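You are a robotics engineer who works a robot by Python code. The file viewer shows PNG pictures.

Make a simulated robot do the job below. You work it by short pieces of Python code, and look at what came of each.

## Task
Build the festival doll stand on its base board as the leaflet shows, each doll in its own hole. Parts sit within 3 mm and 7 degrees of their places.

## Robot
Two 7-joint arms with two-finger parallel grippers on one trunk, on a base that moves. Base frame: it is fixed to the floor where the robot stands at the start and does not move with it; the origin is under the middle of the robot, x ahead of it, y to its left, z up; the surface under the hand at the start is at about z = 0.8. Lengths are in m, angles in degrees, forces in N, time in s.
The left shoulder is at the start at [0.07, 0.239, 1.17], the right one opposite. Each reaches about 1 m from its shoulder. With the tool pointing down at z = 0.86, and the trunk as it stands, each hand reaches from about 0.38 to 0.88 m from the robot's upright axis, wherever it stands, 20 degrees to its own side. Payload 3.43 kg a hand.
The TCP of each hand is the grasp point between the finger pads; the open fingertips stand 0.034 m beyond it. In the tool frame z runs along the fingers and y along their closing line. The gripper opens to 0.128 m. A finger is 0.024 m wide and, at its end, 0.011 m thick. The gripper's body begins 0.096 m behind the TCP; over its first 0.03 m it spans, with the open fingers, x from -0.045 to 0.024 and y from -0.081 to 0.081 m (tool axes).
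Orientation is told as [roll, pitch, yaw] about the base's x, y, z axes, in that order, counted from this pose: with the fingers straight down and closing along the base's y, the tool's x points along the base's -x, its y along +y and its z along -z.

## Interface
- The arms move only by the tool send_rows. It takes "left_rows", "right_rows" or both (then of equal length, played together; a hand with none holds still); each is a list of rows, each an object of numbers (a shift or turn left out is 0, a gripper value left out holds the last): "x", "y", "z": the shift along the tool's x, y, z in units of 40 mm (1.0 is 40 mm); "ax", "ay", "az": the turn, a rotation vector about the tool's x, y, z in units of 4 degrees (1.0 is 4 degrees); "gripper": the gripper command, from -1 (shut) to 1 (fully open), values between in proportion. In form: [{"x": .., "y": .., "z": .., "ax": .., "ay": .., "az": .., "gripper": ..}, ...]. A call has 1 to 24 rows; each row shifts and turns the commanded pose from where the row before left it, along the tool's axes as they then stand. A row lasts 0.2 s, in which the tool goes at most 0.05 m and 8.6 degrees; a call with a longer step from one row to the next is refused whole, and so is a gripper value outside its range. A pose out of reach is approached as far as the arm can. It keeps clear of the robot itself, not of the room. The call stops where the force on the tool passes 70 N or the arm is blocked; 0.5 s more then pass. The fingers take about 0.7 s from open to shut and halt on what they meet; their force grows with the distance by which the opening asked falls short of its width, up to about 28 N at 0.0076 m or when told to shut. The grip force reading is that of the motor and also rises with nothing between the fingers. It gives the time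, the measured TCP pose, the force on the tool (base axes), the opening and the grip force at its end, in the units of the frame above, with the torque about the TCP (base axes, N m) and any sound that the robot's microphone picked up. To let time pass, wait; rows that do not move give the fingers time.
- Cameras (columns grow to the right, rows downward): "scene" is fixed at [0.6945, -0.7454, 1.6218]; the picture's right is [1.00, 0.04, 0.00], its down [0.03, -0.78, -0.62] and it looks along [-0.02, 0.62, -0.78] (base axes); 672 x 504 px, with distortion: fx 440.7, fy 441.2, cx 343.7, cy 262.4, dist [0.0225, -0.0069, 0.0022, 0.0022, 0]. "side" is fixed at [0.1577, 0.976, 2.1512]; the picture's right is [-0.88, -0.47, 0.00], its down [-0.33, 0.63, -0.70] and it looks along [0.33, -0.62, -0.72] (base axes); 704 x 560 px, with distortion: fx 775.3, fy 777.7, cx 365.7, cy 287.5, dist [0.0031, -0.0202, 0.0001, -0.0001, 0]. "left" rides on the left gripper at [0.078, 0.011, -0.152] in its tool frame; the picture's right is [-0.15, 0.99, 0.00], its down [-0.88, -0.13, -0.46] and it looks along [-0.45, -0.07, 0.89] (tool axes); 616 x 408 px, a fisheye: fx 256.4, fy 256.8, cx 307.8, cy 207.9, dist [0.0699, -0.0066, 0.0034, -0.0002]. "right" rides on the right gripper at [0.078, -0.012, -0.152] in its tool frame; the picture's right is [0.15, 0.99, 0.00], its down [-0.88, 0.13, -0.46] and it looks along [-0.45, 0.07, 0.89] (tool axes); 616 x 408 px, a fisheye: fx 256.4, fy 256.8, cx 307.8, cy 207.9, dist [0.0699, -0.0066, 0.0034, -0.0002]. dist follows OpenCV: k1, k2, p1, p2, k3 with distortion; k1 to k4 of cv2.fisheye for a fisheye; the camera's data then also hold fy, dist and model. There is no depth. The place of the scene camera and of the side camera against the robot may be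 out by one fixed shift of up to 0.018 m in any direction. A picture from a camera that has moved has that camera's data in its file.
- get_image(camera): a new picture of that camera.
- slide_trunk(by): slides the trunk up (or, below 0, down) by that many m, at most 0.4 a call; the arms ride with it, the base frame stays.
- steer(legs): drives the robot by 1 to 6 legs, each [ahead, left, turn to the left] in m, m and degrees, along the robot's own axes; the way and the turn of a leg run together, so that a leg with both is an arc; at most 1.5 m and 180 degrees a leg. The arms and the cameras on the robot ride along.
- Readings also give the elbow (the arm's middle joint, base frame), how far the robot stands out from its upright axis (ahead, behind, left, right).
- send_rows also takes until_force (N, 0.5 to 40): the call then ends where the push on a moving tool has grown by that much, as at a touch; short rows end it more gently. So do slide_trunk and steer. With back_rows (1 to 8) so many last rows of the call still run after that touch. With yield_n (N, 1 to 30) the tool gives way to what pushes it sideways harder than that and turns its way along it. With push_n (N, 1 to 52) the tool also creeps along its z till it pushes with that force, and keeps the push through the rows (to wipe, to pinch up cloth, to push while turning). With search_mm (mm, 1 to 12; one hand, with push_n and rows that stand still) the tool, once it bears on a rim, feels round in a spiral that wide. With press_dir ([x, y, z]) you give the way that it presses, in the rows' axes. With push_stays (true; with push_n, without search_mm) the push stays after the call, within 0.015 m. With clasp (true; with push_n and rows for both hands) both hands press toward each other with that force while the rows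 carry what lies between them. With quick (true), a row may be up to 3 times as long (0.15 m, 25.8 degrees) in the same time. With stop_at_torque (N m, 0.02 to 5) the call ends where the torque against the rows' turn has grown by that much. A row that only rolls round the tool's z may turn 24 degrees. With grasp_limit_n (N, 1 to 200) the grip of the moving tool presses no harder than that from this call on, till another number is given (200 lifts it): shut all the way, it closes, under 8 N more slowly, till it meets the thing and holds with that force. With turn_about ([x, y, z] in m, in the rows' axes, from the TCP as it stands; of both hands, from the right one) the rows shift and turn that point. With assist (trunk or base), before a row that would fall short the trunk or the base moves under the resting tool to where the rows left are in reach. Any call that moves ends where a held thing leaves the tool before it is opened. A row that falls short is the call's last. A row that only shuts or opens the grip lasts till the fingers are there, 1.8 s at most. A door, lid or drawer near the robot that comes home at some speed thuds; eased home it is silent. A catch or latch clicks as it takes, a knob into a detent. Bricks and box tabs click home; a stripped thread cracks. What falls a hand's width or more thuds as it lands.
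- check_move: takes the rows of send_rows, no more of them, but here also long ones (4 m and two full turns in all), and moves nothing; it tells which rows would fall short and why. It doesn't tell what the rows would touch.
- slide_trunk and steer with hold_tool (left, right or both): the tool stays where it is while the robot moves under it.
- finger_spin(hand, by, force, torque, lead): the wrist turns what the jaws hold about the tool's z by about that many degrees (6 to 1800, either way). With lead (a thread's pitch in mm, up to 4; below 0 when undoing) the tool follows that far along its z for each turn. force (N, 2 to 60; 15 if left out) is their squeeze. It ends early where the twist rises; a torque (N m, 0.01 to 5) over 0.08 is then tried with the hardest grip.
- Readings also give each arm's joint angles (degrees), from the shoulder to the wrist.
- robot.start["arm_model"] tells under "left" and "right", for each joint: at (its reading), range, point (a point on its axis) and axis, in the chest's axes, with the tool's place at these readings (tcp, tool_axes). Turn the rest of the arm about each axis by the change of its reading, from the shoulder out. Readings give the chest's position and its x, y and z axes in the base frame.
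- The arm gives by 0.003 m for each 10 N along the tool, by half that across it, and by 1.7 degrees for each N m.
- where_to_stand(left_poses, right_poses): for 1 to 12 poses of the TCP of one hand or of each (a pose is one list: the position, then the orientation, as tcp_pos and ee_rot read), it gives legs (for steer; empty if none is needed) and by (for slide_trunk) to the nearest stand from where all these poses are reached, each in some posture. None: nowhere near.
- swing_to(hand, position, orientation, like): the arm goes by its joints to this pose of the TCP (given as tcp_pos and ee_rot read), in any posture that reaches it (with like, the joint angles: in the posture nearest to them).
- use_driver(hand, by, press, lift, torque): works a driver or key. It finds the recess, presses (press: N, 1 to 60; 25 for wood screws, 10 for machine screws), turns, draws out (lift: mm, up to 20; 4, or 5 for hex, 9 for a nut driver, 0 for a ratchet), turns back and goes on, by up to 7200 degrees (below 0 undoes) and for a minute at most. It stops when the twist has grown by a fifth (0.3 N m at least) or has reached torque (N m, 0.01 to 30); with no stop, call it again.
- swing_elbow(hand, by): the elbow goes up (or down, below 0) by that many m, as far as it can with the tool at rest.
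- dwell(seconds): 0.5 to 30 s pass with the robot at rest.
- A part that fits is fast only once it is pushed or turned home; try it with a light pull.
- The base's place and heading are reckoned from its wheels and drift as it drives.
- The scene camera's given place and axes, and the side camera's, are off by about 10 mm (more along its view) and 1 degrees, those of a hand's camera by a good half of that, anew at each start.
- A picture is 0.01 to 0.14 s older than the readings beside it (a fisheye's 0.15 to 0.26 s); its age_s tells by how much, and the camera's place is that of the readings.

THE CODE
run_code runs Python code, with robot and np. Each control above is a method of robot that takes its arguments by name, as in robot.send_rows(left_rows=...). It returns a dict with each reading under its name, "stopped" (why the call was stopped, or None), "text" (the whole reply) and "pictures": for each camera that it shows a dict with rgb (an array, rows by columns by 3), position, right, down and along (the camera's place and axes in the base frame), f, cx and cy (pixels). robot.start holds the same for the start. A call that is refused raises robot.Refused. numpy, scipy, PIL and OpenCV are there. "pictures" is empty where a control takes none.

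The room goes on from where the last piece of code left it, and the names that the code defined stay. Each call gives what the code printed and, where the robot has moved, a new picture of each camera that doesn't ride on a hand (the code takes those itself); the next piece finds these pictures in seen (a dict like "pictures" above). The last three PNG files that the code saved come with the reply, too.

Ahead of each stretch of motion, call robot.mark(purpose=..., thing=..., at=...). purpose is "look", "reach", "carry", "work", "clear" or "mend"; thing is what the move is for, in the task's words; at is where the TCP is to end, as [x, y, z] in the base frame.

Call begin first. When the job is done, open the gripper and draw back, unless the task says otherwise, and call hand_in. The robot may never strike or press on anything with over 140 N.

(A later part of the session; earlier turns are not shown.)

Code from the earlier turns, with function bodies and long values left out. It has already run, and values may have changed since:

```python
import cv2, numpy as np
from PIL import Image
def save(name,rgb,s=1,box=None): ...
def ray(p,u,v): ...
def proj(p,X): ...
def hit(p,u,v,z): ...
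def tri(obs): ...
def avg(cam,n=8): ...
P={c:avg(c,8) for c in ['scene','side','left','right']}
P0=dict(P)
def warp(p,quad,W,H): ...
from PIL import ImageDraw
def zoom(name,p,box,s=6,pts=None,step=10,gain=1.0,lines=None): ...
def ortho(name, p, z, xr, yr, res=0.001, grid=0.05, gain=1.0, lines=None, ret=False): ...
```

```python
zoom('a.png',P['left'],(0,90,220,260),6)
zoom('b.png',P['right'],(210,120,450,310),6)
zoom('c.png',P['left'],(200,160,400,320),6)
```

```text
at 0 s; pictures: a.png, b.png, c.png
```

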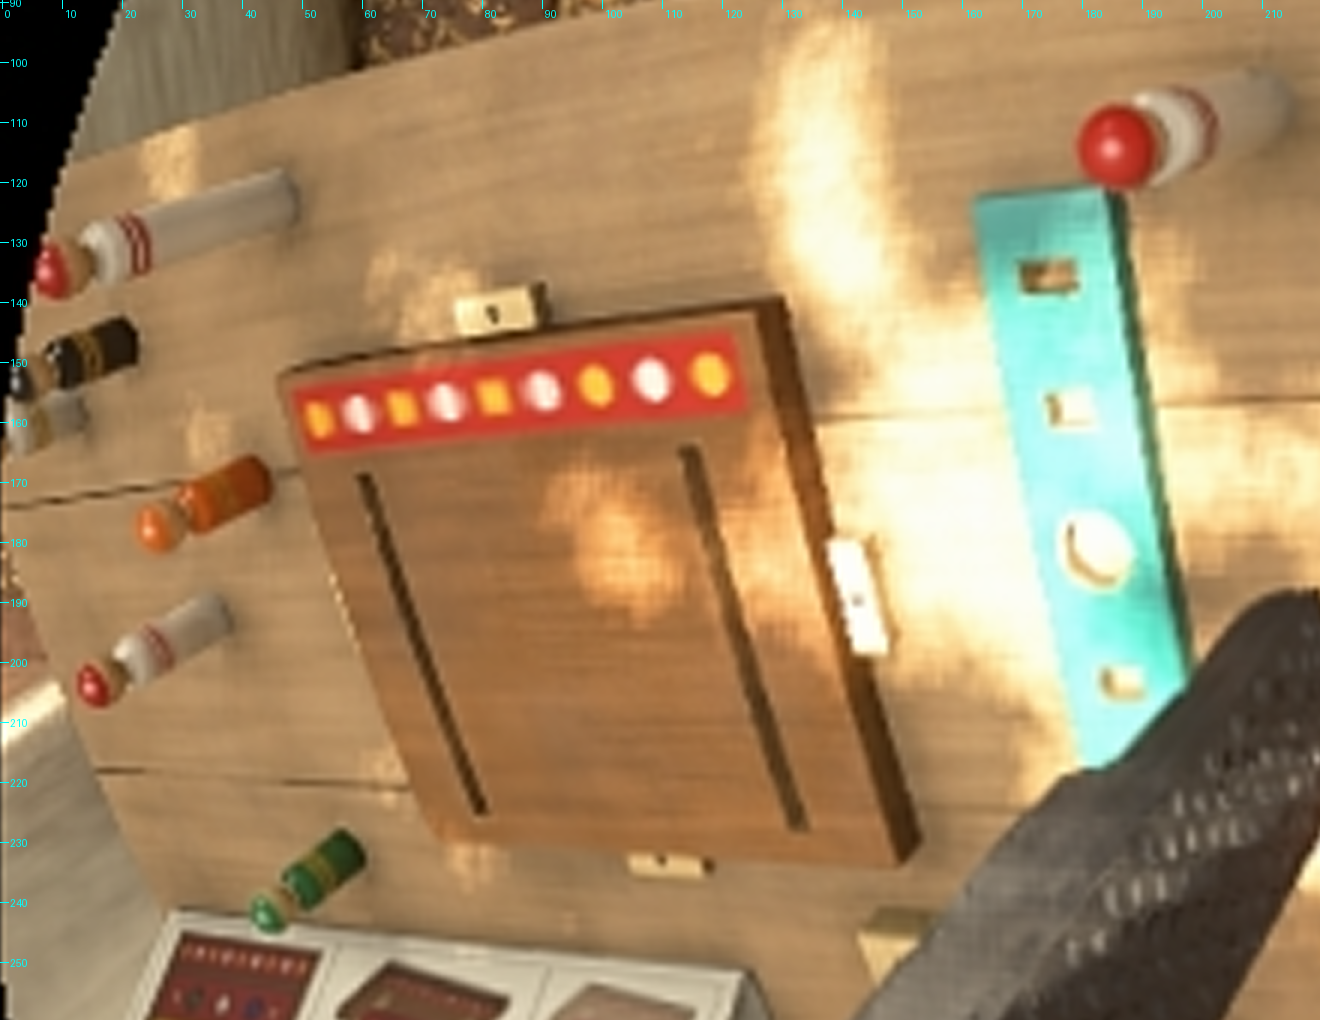

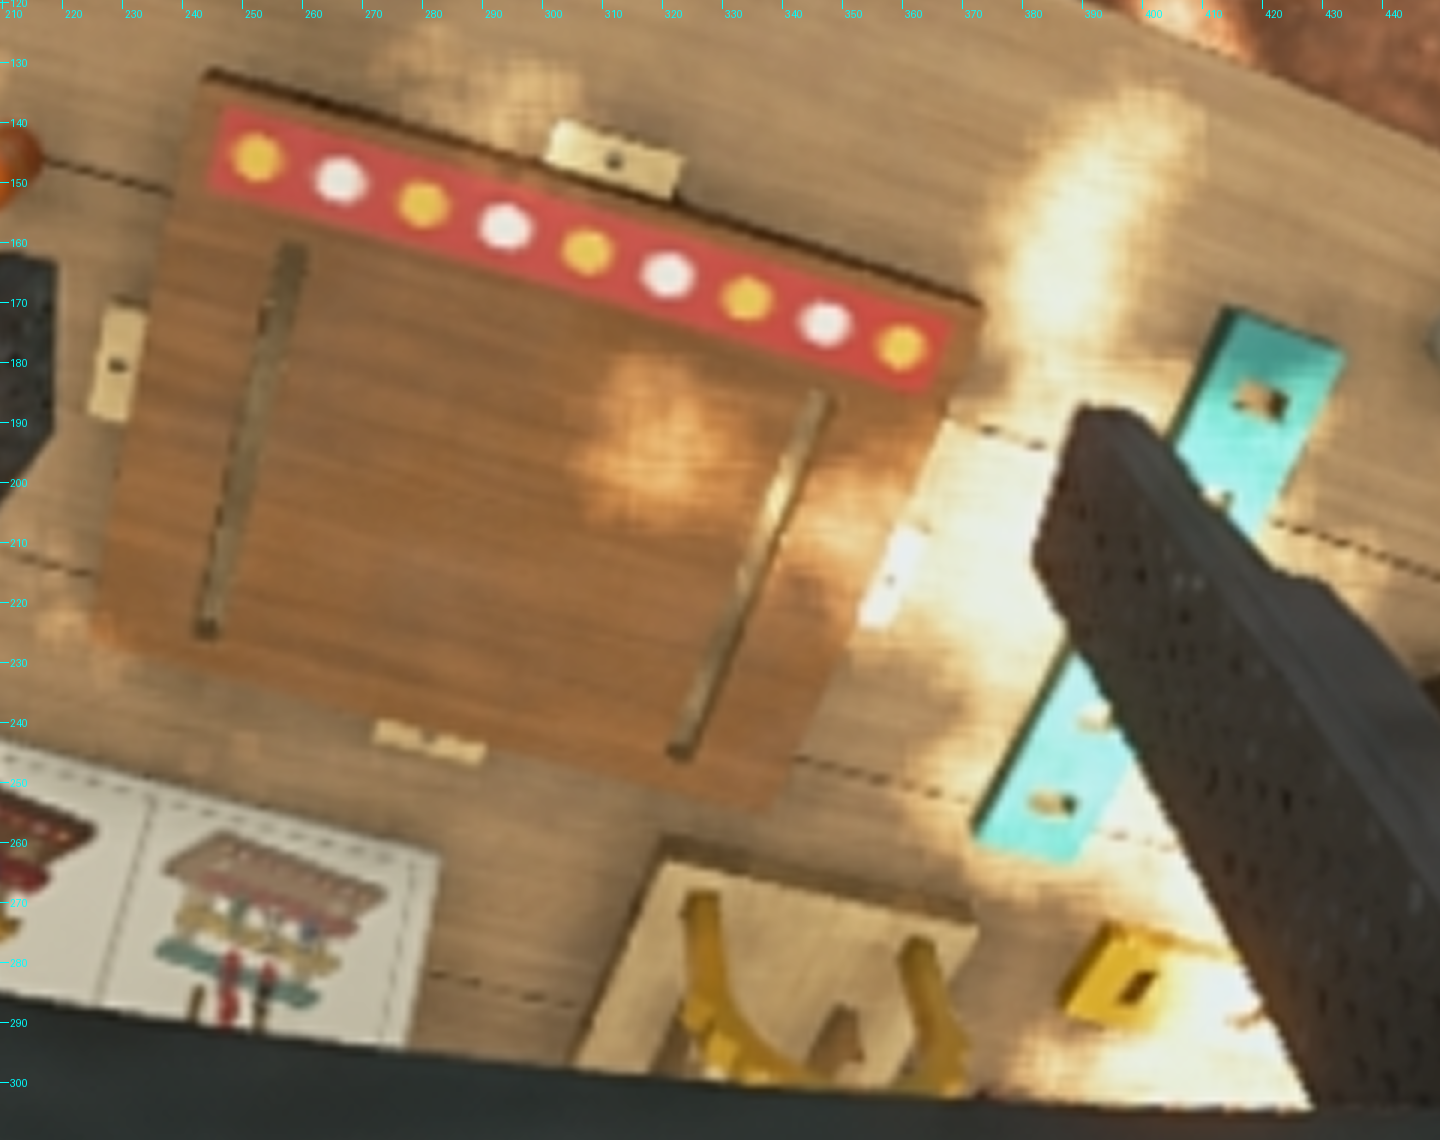

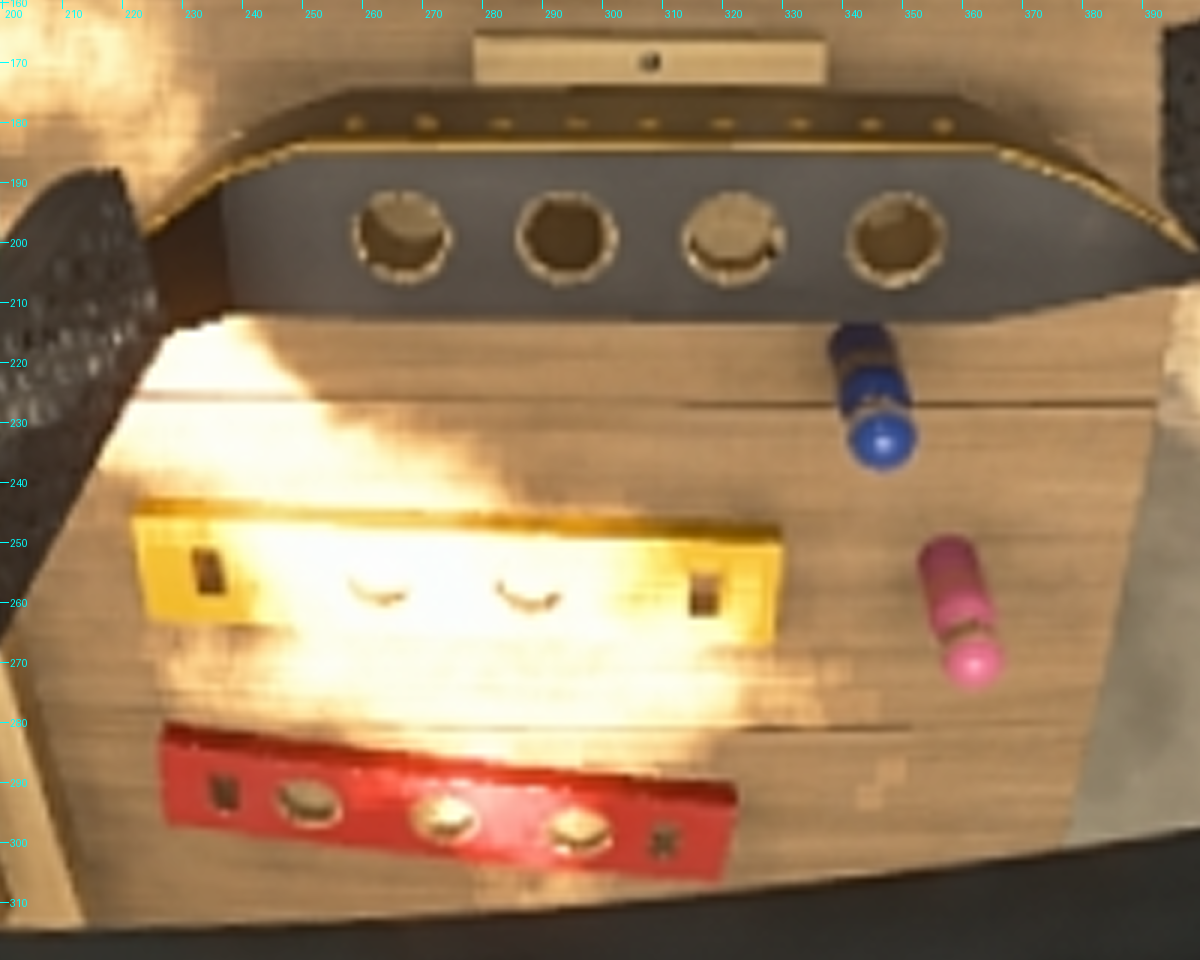

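```python
from scipy.spatial.transform import Rotation as Rot
from scipy.optimize import least_squares
V={'sc0':('scene',P0['scene']),'sd0':('side',P0['side']),'l0':('left',P0['left']),'r0':('right',P0['right'])}
OBS={}
def add(view,x0,y0,s,d,w=1.0):
    for k,(X,Y) in d.items():
        OBS[(view,k)]=((X+.5)/s-.5+x0,(Y+.5)/s-.5+y0,w)
dd=lambda L:{'d%d'%i:q for i,q in enumerate(L)}
add('sc0',245,200,8,dd([(371,433),(348,499),(326,567),(303,637),(279,709),(254,784),(228,861),(202,940),(175,1023)]))
add('sc0',245,200,8,dict(sF=(190,711),sB=(942,824),sR=(449,1192),LF=(432,489),LB=(916,555),RF=(276,982),RB=(812,1058),t0=(413,137),t1=(534,153),t2=(671,171),t3=(812,188),t4=(934,203)))
add('sc0',370,150,9,dict(y3=(304,148),y0=(229,516),r4=(692,214),r3=(675,285),r2=(645,397),r1=(616,511),r0=(600,588)))
add('sd0',245,230,5,dd([(944,582),(975,548),(1005,513),(1036,479),(1065,445),(1094,413),(1123,381),(1151,349),(1178,317)]))
add('sd0',245,230,5,dict(sF=(1114,485),sB=(731,284),sR=(1068,222),sL=(754,554),LF=(925,535),LB=(666,397),RF=(1119,319),RB=(872,194),y0=(253,642),r0=(87,517),t2=(658,702)))
add('sd0',110,180,3,dict(y3=(392,685),r4=(278,591),r3=(315,565),r2=(370,524),r1=(424,485),t1=(850,600),t0=(897,627)),0.7)
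add('l0',0,90,6,dd([(711,374),(652,380),(596,386),(544,391),(494,397),(447,403),(402,408),(359,414),(319,420)]))
add('l0',0,90,6,dict(sF=(493,314),sL=(857,599),sB=(662,860),LF=(688,447),LB=(799,830),RF=(364,474),RB=(482,814),t0=(1047,276),t1=(1071,409),t2=(1097,549),t3=(1123,682)))
add('l0',200,160,6,dict(y0=(209,571),y3=(704,594),r0=(225,792),r1=(309,803),r2=(444,818),r3=(578,832),r4=(664,842)))
add('r0',210,120,6,dd([(257,158),(340,180),(422,203),(505,227),(587,251),(667,275),(747,299),(825,323),(902,347)][::-1]))
add('r0',210,120,6,dict(sF=(614,160),sR=(118,365),sL=(890,580),RF=(294,243),RB=(205,638),LF=(823,392),LB=(679,759),t0=(1261,402),t4=(1053,803),y0=(1138,987)))
def tiles(name,items,s=8,r=18):
    ims=[zoom('_t.png',p,(u-r,v-r,u+r,v+r),s,step=10) for p,u,v in items]
    n=len(ims); c=min(n,4); W=2*r*s
    o=Image.new('RGB',(c*W,((n+c-1)//c)*W))
    for i,im in enumerate(ims): o.paste(im,((i%c)*W,(i//c)*W))
    import os; os.remove('_t.png'); o.save(name)
tiles('a.png',[(P0['scene'],297,128),(P0['scene'],480,146),(P0['scene'],149,488),(P0['side'],117,410),(P0['side'],584,246),(P0['left'],412,75),(P0['right'],113,50),(P0['right'],549,196)])
zoom('b.png',P0['left'],(170,150,450,320),5,gain=1.8)
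zoom('c.png',P0['right'],(160,150,440,320),5,gain=1.8)
```

```text
at 0 s; pictures: a.png, b.png, c.png
```

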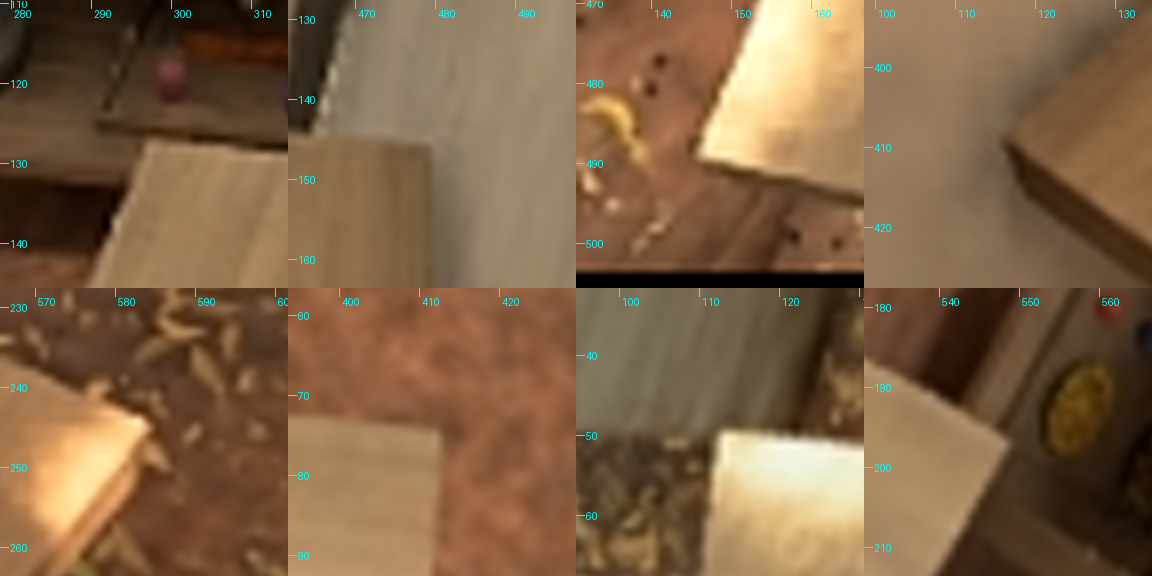

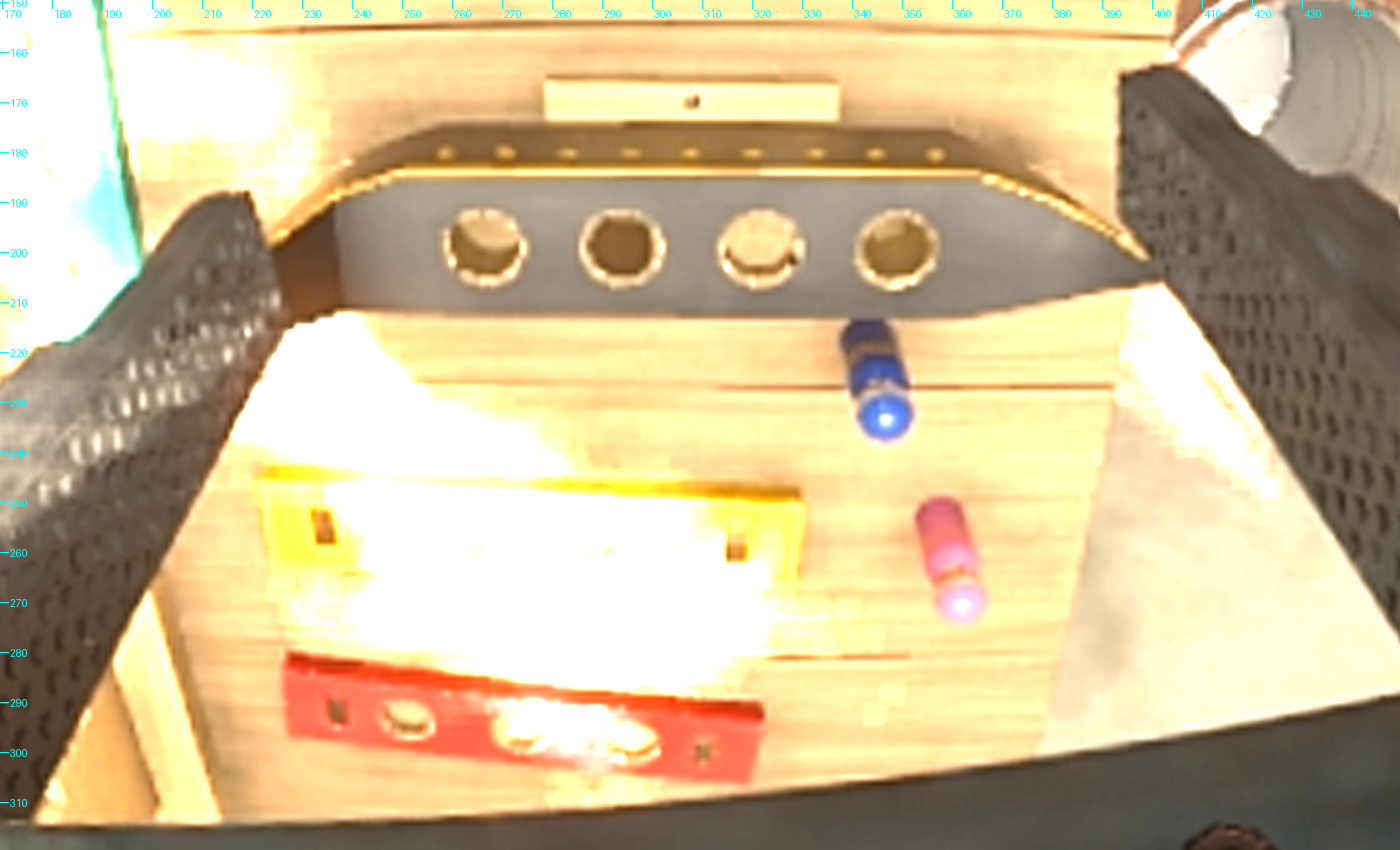

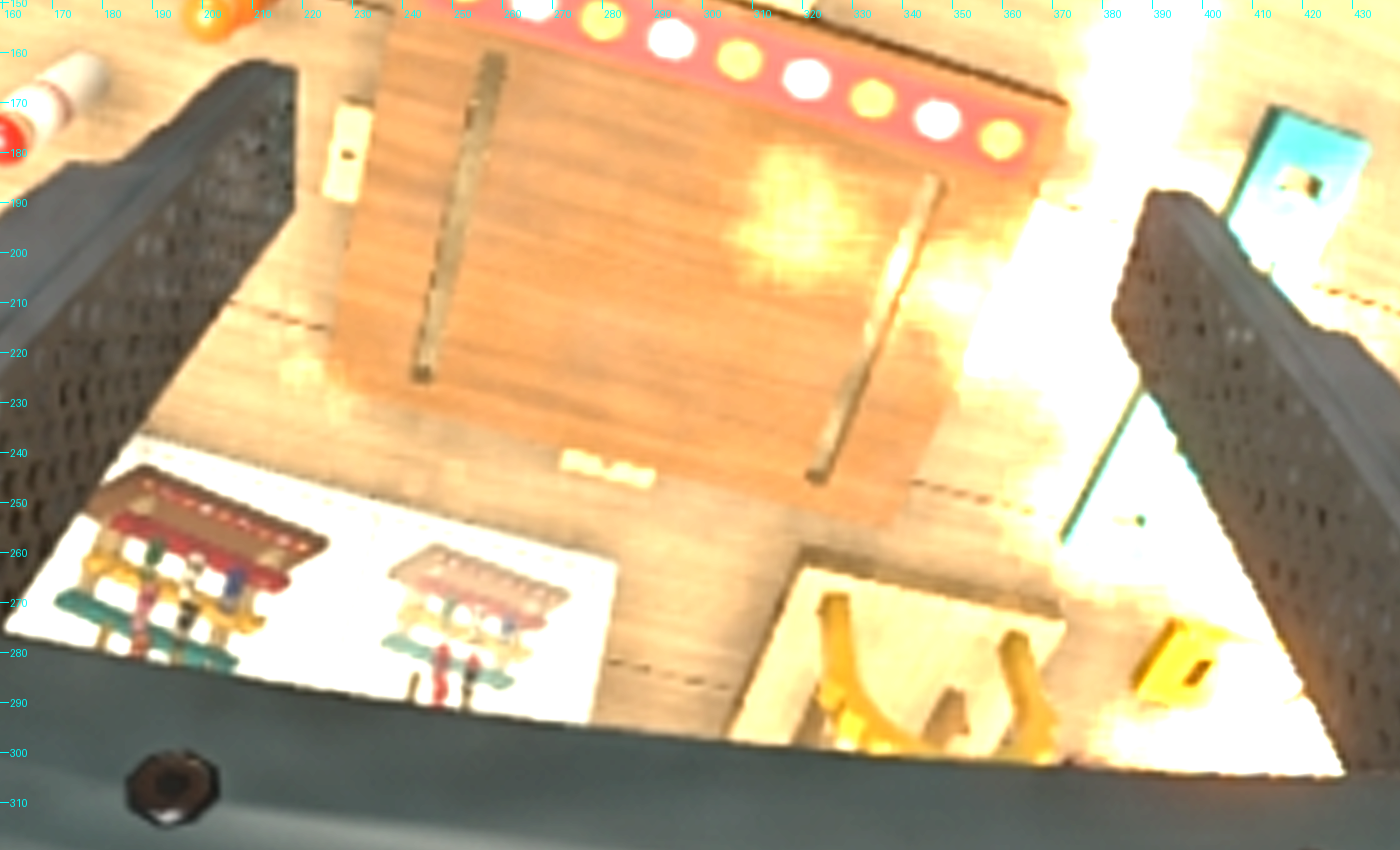

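```python
def addpx(view,d,w=1.0):
    for k,(u,v) in d.items(): OBS[(view,k)]=(u,v,w)
addpx('sc0',dict(TFL=(296.7,127.2),TBL=(479.6,145.7),TFR=(145.6,489.2)))
addpx('sd0',dict(TBL=(116.0,409.0),TFR=(584.3,245.0)))
addpx('l0',dict(TFL=(412.7,74.5)))
addpx('r0',dict(TFR=(112.5,49.4),TFL=(548.8,196.8)))
R0=np.diag([-1.,1,-1])
def Rof(e): return Rot.from_euler('xyz',e,degrees=True).as_matrix()@R0
def eof(R): return Rot.from_matrix(R@R0.T).as_euler('xyz',degrees=True)
def pose(r,h): return np.array(r[h+'_tcp_pos'],float),Rof(r[h+'_ee_rot'])
last=robot.get_image(camera='left')
print({k:last[k] for k in last if k not in('pictures','text')})
S=robot.start
for h in('left','right'):
    t,R=pose(S,h); p=P0[h]
    print(h,R.T@(p['position']-t),R.T@p['right'],R.T@p['down'],R.T@p['along'])
FIX=[]  # (view, X world, u, v, w)
def fing(view,h,rd,x0,y0,s,L,w=0.4):
    t,R=pose(rd,h); g=rd[h+'_finger_gap']/2
    for (sx,sy),(X,Y) in L.items():
        FIX.append((view,t+R@np.array([sx*0.012,sy*g,0.034]),(X+.5)/s-.5+x0,(Y+.5)/s-.5+y0,w))
fing('l0','left',S,170,150,5,{(1,-1):(247,192),(-1,-1):(283,335),(1,1):(1119,74),(-1,1):(1120,215)})
fing('r0','right',S,160,150,5,{(1,-1):(297,68),(-1,-1):(295,212),(1,1):(1150,190),(-1,1):(1112,315)})
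for v,X,u,vv,w in FIX: print(v,proj(V[v][1],X)-[u,vv])
```

```text
{'stopped': None, 'taken': ''}
left [ 0.07694097  0.01383385 -0.15176594] [-0.14733057  0.98914437  0.00214286] [-0.88037927 -0.13023814 -0.45613725] [-0.45083399 -0.06908425  0.8899145 ]
right [ 0.07838425 -0.01146367 -0.15126342] [1.44171683e-01 9.89553137e-01 9.51628378e-04] [-0.88103287  0.12886112 -0.45533839] [-0.45066839  0.06481625  0.89031479]
l0 [ 5.43500146 -1.80765985]
l0 [ 6.15216043 -4.29136669]
l0 [-8.22565953 -0.84227781]
l0 [-7.70859212 -0.76622138]
r0 [9.28624272 2.35143297]
r0 [9.19271761 1.69325937]
r0 [-0.38198139  0.13073391]
r0 [-0.576652    1.26181994]
at 0 s; pictures: none, as the robot has not moved
```

```python
FING0=list(FIX); FIX=[]
CAMS=['scene','side','left','right']
COR={c:np.zeros(6) for c in CAMS}
def cor(cam,p,c=None):
    c=COR[cam] if c is None else c
    R=np.stack([p['right'],p['down'],p['along']],1)
    u,_,vt=np.linalg.svd(R); R=u@vt
    q=dict(p); q['position']=p['position']+R@c[:3]
    R2=R@Rot.from_rotvec(c[3:]).as_matrix()
    q['right'],q['down'],q['along']=R2.T
    return q
PT={}; VJ={}
LEVEL=[['d%d'%i for i in range(9)]+['LF','LB','RF','RB'],['TFL','TBL','TFR'],['sF','sB','sL','sR'],['t0','t1','t2','t3','t4','y0','y3','r0','r1','r2','r3','r4']]
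ZFIX={}
def cview(v):
    cam,p=V[v]; q=cor(cam,p)
    return cor(cam,q,VJ[v]) if v in VJ else q
def BA(verbose=True,jit=(0.0005,0.08)):
    names=sorted({k for _,k in OBS}); names=[k for k in names if sum((v,k) in OBS for v in V)>=2]
    for k in names:
        if k not in PT: PT[k]=tri([(cview(v),*OBS[(v,k)][:2]) for v in V if (v,k) in OBS])[0]
    ix={k:i for i,k in enumerate(names)}
    hv=[v for v in V if V[v][0] in('left','right')]
    per={v:([ix[k] for k in names if (v,k) in OBS],np.array([OBS[(v,k)] for k in names if (v,k) in OBS])) for v in V}
    nj=6*len(hv)
    def unpack(x): return {c:x[6*i:6*i+6] for i,c in enumerate(CAMS)},{v:x[24+6*i:30+6*i] for i,v in enumerate(hv)},x[24+nj:].reshape(-1,3)
    def res(x,split=False):
        C,J,X=unpack(x); out=[]; sp={}
        for v,(cam,p) in V.items():
            q=cor(cam,p,C[cam])
            if v in J: q=cor(cam,q,J[v])
            if len(per[v][0]):
                e=(proj(q,X[per[v][0]])-per[v][1][:,:2]); sp[v]=e
                out.append((e*per[v][1][:,2:3]/0.3).ravel())
            for vv,Xw,u,w_,w in FIX:
                if vv==v: out.append((proj(q,Xw)-[u,w_])*w/0.3)
        if split: return sp
        for c in CAMS:
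            s=(0.012,1.0) if c in('scene','side') else (0.004,0.5)
            out.append(C[c][:3]/s[0]); out.append(C[c][3:]/np.radians(s[1]))
        for v in hv: out.append(J[v][:3]/jit[0]); out.append(J[v][3:]/np.radians(jit[1]))
        for L in LEVEL:
            z=X[[ix[k] for k in L if k in ix],2]
            if len(z)>1: out.append((z-z.mean())/0.0004)
        for k,(z,s) in ZFIX.items():
            if k in ix: out.append([(X[ix[k],2]-z)/s])
        return np.concatenate(out)
    x0=np.r_[np.concatenate([COR[c] for c in CAMS]),np.concatenate([VJ.get(v,np.zeros(6)) for v in hv]),np.concatenate([PT[k] for k in names])]
    s=least_squares(res,x0,loss='soft_l1',f_scale=2.0,x_scale=0.001,max_nfev=40)
    C,J,X=unpack(s.x); COR.update(C); VJ.update(J)
    for k in names: PT[k]=X[ix[k]]
    cov=np.linalg.inv(s.jac.T@s.jac); sd=np.sqrt(np.diag(cov))
    if verbose:
        for i,c in enumerate(CAMS): print(c,np.round(C[c][:3]*1000,1),np.round(np.degrees(C[c][3:]),2),'+-',np.round(sd[6*i:6*i+3]*1000,1),np.round(np.degrees(sd[6*i+3:6*i+6]),2))
        for v,e in res(s.x,True).items():
            n=np.linalg.norm(e,axis=1); print(v,len(n),'rms %.2f'%np.sqrt((n**2).mean()),'worst',names[per[v][0][n.argmax()]],'%.2f'%n.max(), np.round(J[v][:3]*1000,1) if v in J else '',np.round(np.degrees(J[v][3:]),2) if v in J else '')
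    return {k:sd[24+nj+3*ix[k]:27+nj+3*ix[k]] for k in names}
np.set_printoptions(suppress=True,precision=4,linewidth=150)
sd=BA()
for k in sd: print(k,PT[k],np.round(sd[k]*1000,1))
```

```text
scene [ -4.6   7.4 -19.5] [0.32 0.21 0.39] +- [5.2 4.7 6.4] [0.12 0.2  0.22]
side [ 5.9 -4.6  5. ] [ 0.26 -0.04 -0.23] +- [6.3 6.  9.1] [0.19 0.22 0.21]
left [-0.2  0.2  2.1] [ 0.19  0.02 -0.08] +- [3.2 3.  2.9] [0.18 0.18 0.25]
right [ 3.3  0.4 -0.8] [0.24 0.68 0.06] +- [3.5 3.1 2.9] [0.19 0.18 0.25]
sc0 31 rms 0.19 worst RB 0.51  
sd0 29 rms 0.22 worst RB 0.70  
l0 28 rms 0.14 worst LF 0.47 [-0.  0.  0.] [ 0.  0. -0.]
r0 21 rms 0.17 worst LF 0.53 [ 0.  0. -0.] [0.01 0.01 0.  ]
LB [ 0.7069 -0.1349  0.8267] [3.5 3.5 4.4]
LF [ 0.5647 -0.1142  0.8266] [3.1 3.3 4.4]
RB [ 0.681  -0.3024  0.827 ] [3.7 4.1 4.4]
RF [ 0.5394 -0.2818  0.8266] [3.3 3.9 4.4]
TBL [1.069  0.3631 0.8075] [5.5 4.7 4.6]
TFL [0.5063 0.4468 0.8075] [3.5 4.2 4.6]
TFR [ 0.3492 -0.6     0.8075] [4.2 5.6 4.6]
d0 [ 0.545  -0.0932  0.8268] [3.  3.2 4.4]
d1 [ 0.5411 -0.1185  0.8267] [3.1 3.3 4.4]
d2 [ 0.5374 -0.1439  0.8268] [3.1 3.4 4.4]
d3 [ 0.5335 -0.1692  0.8267] [3.1 3.4 4.4]
d4 [ 0.5298 -0.1943  0.8268] [3.1 3.5 4.4]
d5 [ 0.5259 -0.2195  0.8267] [3.2 3.6 4.4]
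d6 [ 0.522  -0.2448  0.8267] [3.2 3.7 4.4]
d7 [ 0.5182 -0.2699  0.8268] [3.3 3.8 4.4]
d8 [ 0.5147 -0.2953  0.8268] [3.3 4.  4.4]
r0 [0.9059 0.0511 0.8213] [4.4 3.7 4.4]
r1 [0.914  0.0832 0.8213] [4.4 3.7 4.4]
r2 [0.9279 0.1332 0.8212] [4.5 3.8 4.4]
r3 [0.9418 0.1832 0.8212] [4.6 3.9 4.4]
r4 [0.9511 0.2154 0.8214] [4.7 4.  4.4]
sB [ 0.7159 -0.222   0.8183] [3.7 3.9 4.5]
sF [ 0.5029 -0.19    0.8183] [3.1 3.5 4.5]
sL [ 0.6301 -0.0748  0.8183] [3.2 3.3 4.5]
sR [ 0.5895 -0.3376  0.8183] [3.5 4.2 4.5]
t0 [0.5446 0.0351 0.8214] [3.  3.  4.4]
t1 [0.5843 0.0296 0.8212] [3.1 3.1 4.4]
t2 [0.6285 0.0231 0.8212] [3.2 3.1 4.4]
t3 [0.6733 0.0162 0.8212] [3.3 3.2 4.4]
t4 [0.7126 0.0103 0.8213] [3.5 3.3 4.4]
y0 [0.8011 0.078  0.8214] [3.8 3.4 4.4]
y3 [0.8322 0.2453 0.8213] [4.1 3.7 4.4]
at 0 s; pictures: none, as the robot has not moved
```

```python
def z2(x0,y0,s,X,Y): return (X+.5)/s-.5+x0,(Y+.5)/s-.5+y0
sc,sdv,l0,r0=[cview(v) for v in('sc0','sd0','l0','r0')]
for n,a,b in [('A top tab',(864,553),(141,137)),('A top step f',(786,583),(174,174)),('A mid tab',(635,645),(229,244)),('A mid step f',(565,672),(260,279)),('A low tab',(424,725),(312,350)),('B top tab',(859,733),(227,66)),('B top step f',(780,762),(257,99)),('B mid tab',(627,822),(315,170))]:
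    print(n,*tri([(sc,*z2(370,150,9,*a)),(sdv,*z2(245,230,5,*b))]))
tiles('a.png',[(sc,221,424),(sc,222,390),(sc,267,361),(sc,351,394),(sc,375,147),(sc,405,143),(sc,285,397),(sc,223,317)],s=8)
tiles('b.png',[(sdv,530,244),(sdv,527,262),(sdv,489,267),(sdv,436,230),(sdv,255,441),(sdv,213,433),(r0,145,112),(r0,176,104),(r0,206,149),(l0,343,226),(l0,359,261),(l0,52,236)],s=8)
zoom('c.png',sc,(375,200,415,280),14)
```

```text
A top tab [ 0.9374 -0.063   0.9489] [array([ 0.3, -0.1]), array([0.2, 0.2])]
A top step f [ 0.9207 -0.061   0.9358] [array([-0.1,  0. ]), array([-0.1, -0.1])]
A mid tab [ 0.8897 -0.0565  0.909 ] [array([ 0.3, -0.1]), array([0.3, 0.2])]
A mid step f [ 0.8737 -0.0546  0.8963] [array([ 0., -0.]), array([0., 0.])]
A low tab [ 0.8428 -0.0485  0.8698] [array([ 0.5, -0.2]), array([0.5, 0.2])]
B top tab [ 0.9282 -0.1221  0.9484] [array([ 0.5, -0.2]), array([0.4, 0.2])]
B top step f [ 0.9123 -0.1206  0.9362] [array([ 0.3, -0.1]), array([0.3, 0.2])]
B mid tab [ 0.8808 -0.1166  0.909 ] [array([ 0.1, -0. ]), array([0.1, 0.1])]
at 0 s; pictures: a.png, b.png, c.png
```

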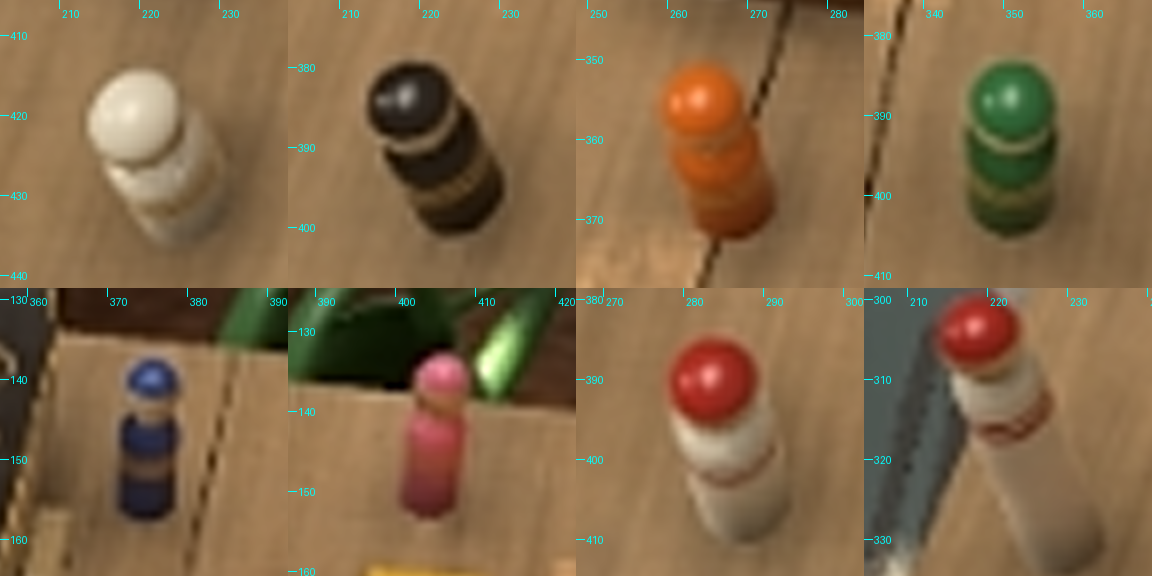

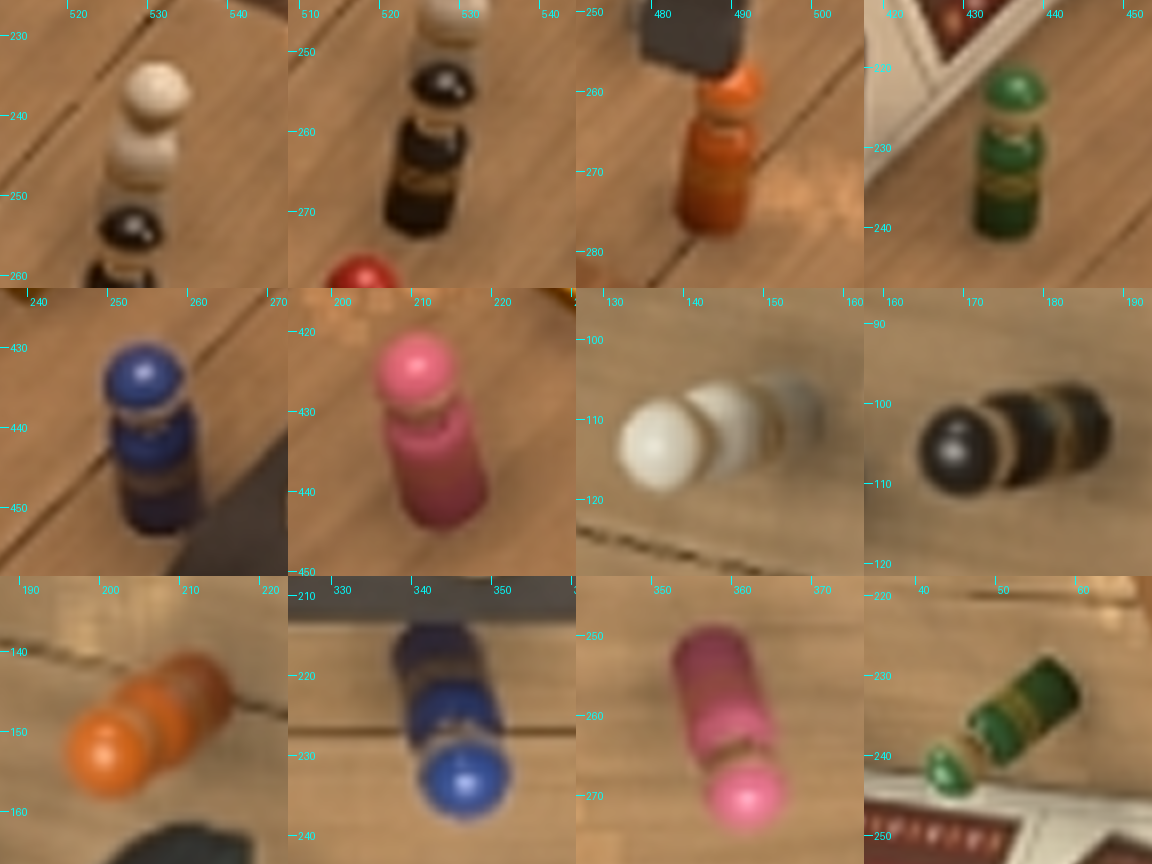

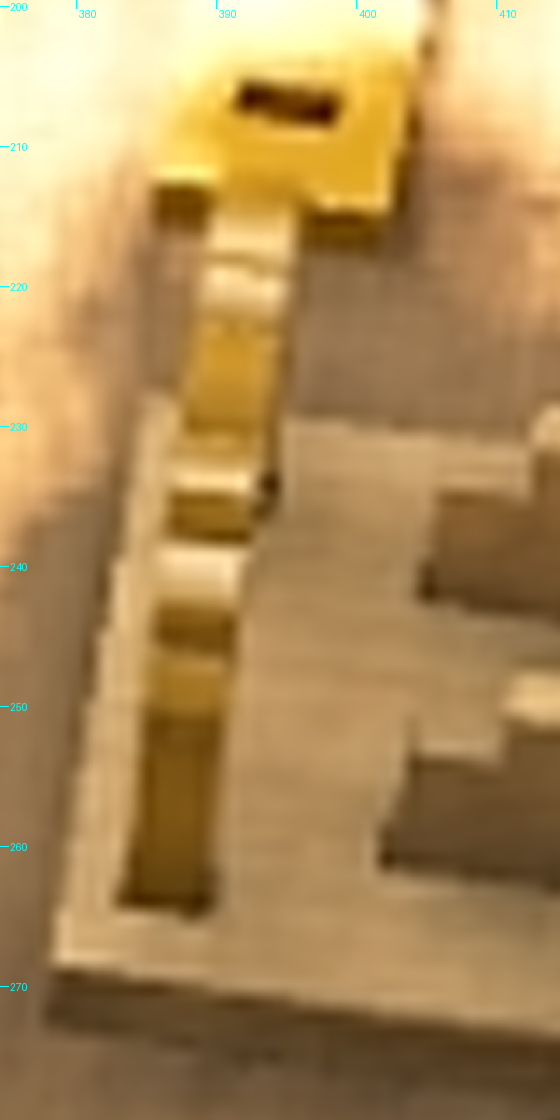

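```python
H={'white':[(sc,219.6,420.4),(sdv,531.6,237.5),(r0,137.5,113.5)],'black':[(sc,219.3,384.7),(sdv,528.4,255.2),(r0,169.9,106.2)],'orange':[(sc,264.9,355.7),(sdv,490.2,259.6),(r0,201.4,153.4)],'green':[(sc,351.5,388.7),(sdv,436.9,223.5),(l0,44.7,242.6)],'blue':[(sc,376.1,140.6),(sdv,255,434.2),(l0,347,233.1)],'pink':[(sc,406.2,136.1),(sdv,211.1,425),(l0,362.2,270.5)]}
DOLL={}
for k,o in H.items():
    X,e=tri([(p,u-.44,v-.44) for p,u,v in o]); DOLL[k]=X; print(k,X,e)
# board frame
dv=PT['d0']-PT['d8']; yawB=np.degrees(np.arctan2(-dv[0],dv[1])); print('board yaw',yawB)
for a,b in(('LF','LB'),('RF','RB'),('t0','t4'),('y0','y3'),('r0','r4'),('TFR','TFL')):
    d=PT[b]-PT[a]; print(a,b,np.linalg.norm(d),np.degrees(np.arctan2(d[1],d[0])),(PT[a]+PT[b])/2)
# rack points on the plane of its top
for n,a,b in [('rack FR',z2(375,200,14,55,965),z2(210,120,6,667,860)),('rack FL',z2(375,200,14,148,395),z2(210,120,6,979,928)),('arch foot R',z2(375,200,14,122,905),z2(210,120,6,688,893))]:
    print(n,*tri([(sc,*a),(r0,*b)]))
for n,a in [('arch R foot front',(688,893)),('arch R foot front2',(718,891)),('arch L foot',(908,937)),('arch L foot2',(934,941))]:
    print(n,hit(r0,*z2(210,120,6,*a),0.827))
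print('A foot front',hit(sc,*z2(370,150,9,313,835),0.827),'B',hit(sc,*z2(370,150,9,290,1008),0.827))
print('A foot back',hit(sdv,*z2(245,230,5,117,310),0.827))
print('rack BL',hit(sdv,*z2(245,230,5,55,337),0.827))
# side view of panel A as an elevation
def plane(name,p,O,ex,ey,xr,yr,res=0.0002,grid=0.01,gain=1.0,lines=None,ret=False):
    xs=np.arange(xr[0],xr[1],res); ys=np.arange(yr[1],yr[0],-res)
    Y,X=np.meshgrid(ys,xs,indexing='ij')
    uv=proj(p,np.asarray(O)+X[...,None]*np.asarray(ex)+Y[...,None]*np.asarray(ey)).astype(np.float32)
    a=cv2.remap(p['rgb'],uv[...,0],uv[...,1],cv2.INTER_CUBIC)
    if gain!=1: a=np.clip(a.astype(float)*gain,0,255).astype(np.uint8)
    if ret: return a
    im=Image.fromarray(a); d=ImageDraw.Draw(im)
    for x in np.arange(np.ceil(xr[0]/grid-1e-6)*grid,xr[1],grid):
        c=(x-xr[0])/res; d.line([(c,0),(c,8)],fill=(0,255,255)); d.text((c-8,10),'%d'%round(x*1000),fill=(0,255,255))
        for y in np.arange(np.ceil(yr[0]/grid-1e-6)*grid,yr[1],grid):
            r=(yr[1]-y)/res; d.line([(c-2,r),(c+2,r)],fill=(0,255,255)); d.line([(c,r-2),(c,r+2)],fill=(0,255,255))
    for y in np.arange(np.ceil(yr[0]/grid-1e-6)*grid,yr[1],grid):
        r=(yr[1]-y)/res; d.text((2,r-5),'%d'%round(y*1000),fill=(0,255,255))
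    if lines is not None:
        for L in lines: d.line([((q[0]-xr[0])/res,(yr[1]-q[1])/res) for q in L],fill=(0,255,0))
    if name: im.save(name)
    return im
def ax(yaw): a=np.radians(yaw); return np.array([np.cos(a),np.sin(a),0]),np.array([-np.sin(a),np.cos(a),0])
EZ=np.array([0,0,1.])
ex,ey=ax(-8.5)
OA=np.array([0.8897,-0.0565,0.8])
plane('a.png',sdv,OA+ey*0.004,ex,EZ,(-0.1,0.1),(0,0.16))
plane('b.png',sc,np.array([0.8808,-0.1166,0.8])-ey*0.004,ex,EZ,(-0.12,0.1),(0,0.16))
plane('c.png',r0,np.array([0.790,-0.0715,0.8]),-ey,EZ,(-0.08,0.08),(0,0.16))
```

```text
white [ 0.4661 -0.501   0.863 ] [array([ 0.2, -0.1]), array([0.2, 0. ]), array([-0.,  0.])]
black [ 0.4516 -0.4365  0.8623] [array([ 0., -0.]), array([0.1, 0.1]), array([-0.1,  0.1])]
orange [ 0.5273 -0.3772  0.8634] [array([ 0.1, -0. ]), array([0.1, 0.1]), array([-0. ,  0.1])]
green [ 0.6951 -0.4379  0.8634] [array([ 0.7, -0.2]), array([0.4, 0.1]), array([-0.1, -0.1])]
blue [0.7513 0.3061 0.8637] [array([-0.1,  0.1]), array([-0.1, -0.1]), array([0.1, 0. ])]
pink [0.8394 0.3294 0.8644] [array([ 0.1, -0.1]), array([ 0. , -0.1]), array([-0. , -0.2])]
board yaw -8.539032604018082
LF LB 0.14367628298275475 -8.276335314546865 [ 0.6358 -0.1245  0.8266]
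RF RB 0.14303034071006537 -8.265979508428478 [ 0.6102 -0.2921  0.8268]
t0 t4 0.16985918175488862 -8.39776166789513 [0.6286 0.0227 0.8213]
y0 y3 0.17023717982032355 79.48028670924022 [0.8167 0.1616 0.8214]
r0 r4 0.17039264391545156 74.61723444833972 [0.9285 0.1333 0.8214]
TFR TFL 1.0585837538301608 81.46859908143921 [ 0.4277 -0.0766  0.8075]
rack FR [ 0.753  -0.1308  0.8252] [array([ 0.1, -0.1]), array([-0.1, -0.2])]
rack FL [ 0.7719 -0.0028  0.8263] [array([-0.1,  0.1]), array([0.1, 0.1])]
arch foot R [ 0.7641 -0.1211  0.8295] [array([ 0.1, -0.2]), array([-0.1, -0.2])]
arch R foot front [ 0.7666 -0.1202  0.827 ]
arch R foot front2 [ 0.7642 -0.1092  0.827 ]
arch L foot [ 0.7783 -0.0307  0.827 ]
arch L foot2 [ 0.7793 -0.0198  0.827 ]
A foot front [ 0.8171 -0.0504  0.827 ] B [ 0.8076 -0.1106  0.827 ]
A foot back [ 0.9625 -0.0613  0.827 ]
rack BL [ 0.9787 -0.0326  0.827 ]
at 0 s; pictures: a.png, b.png, c.png
```

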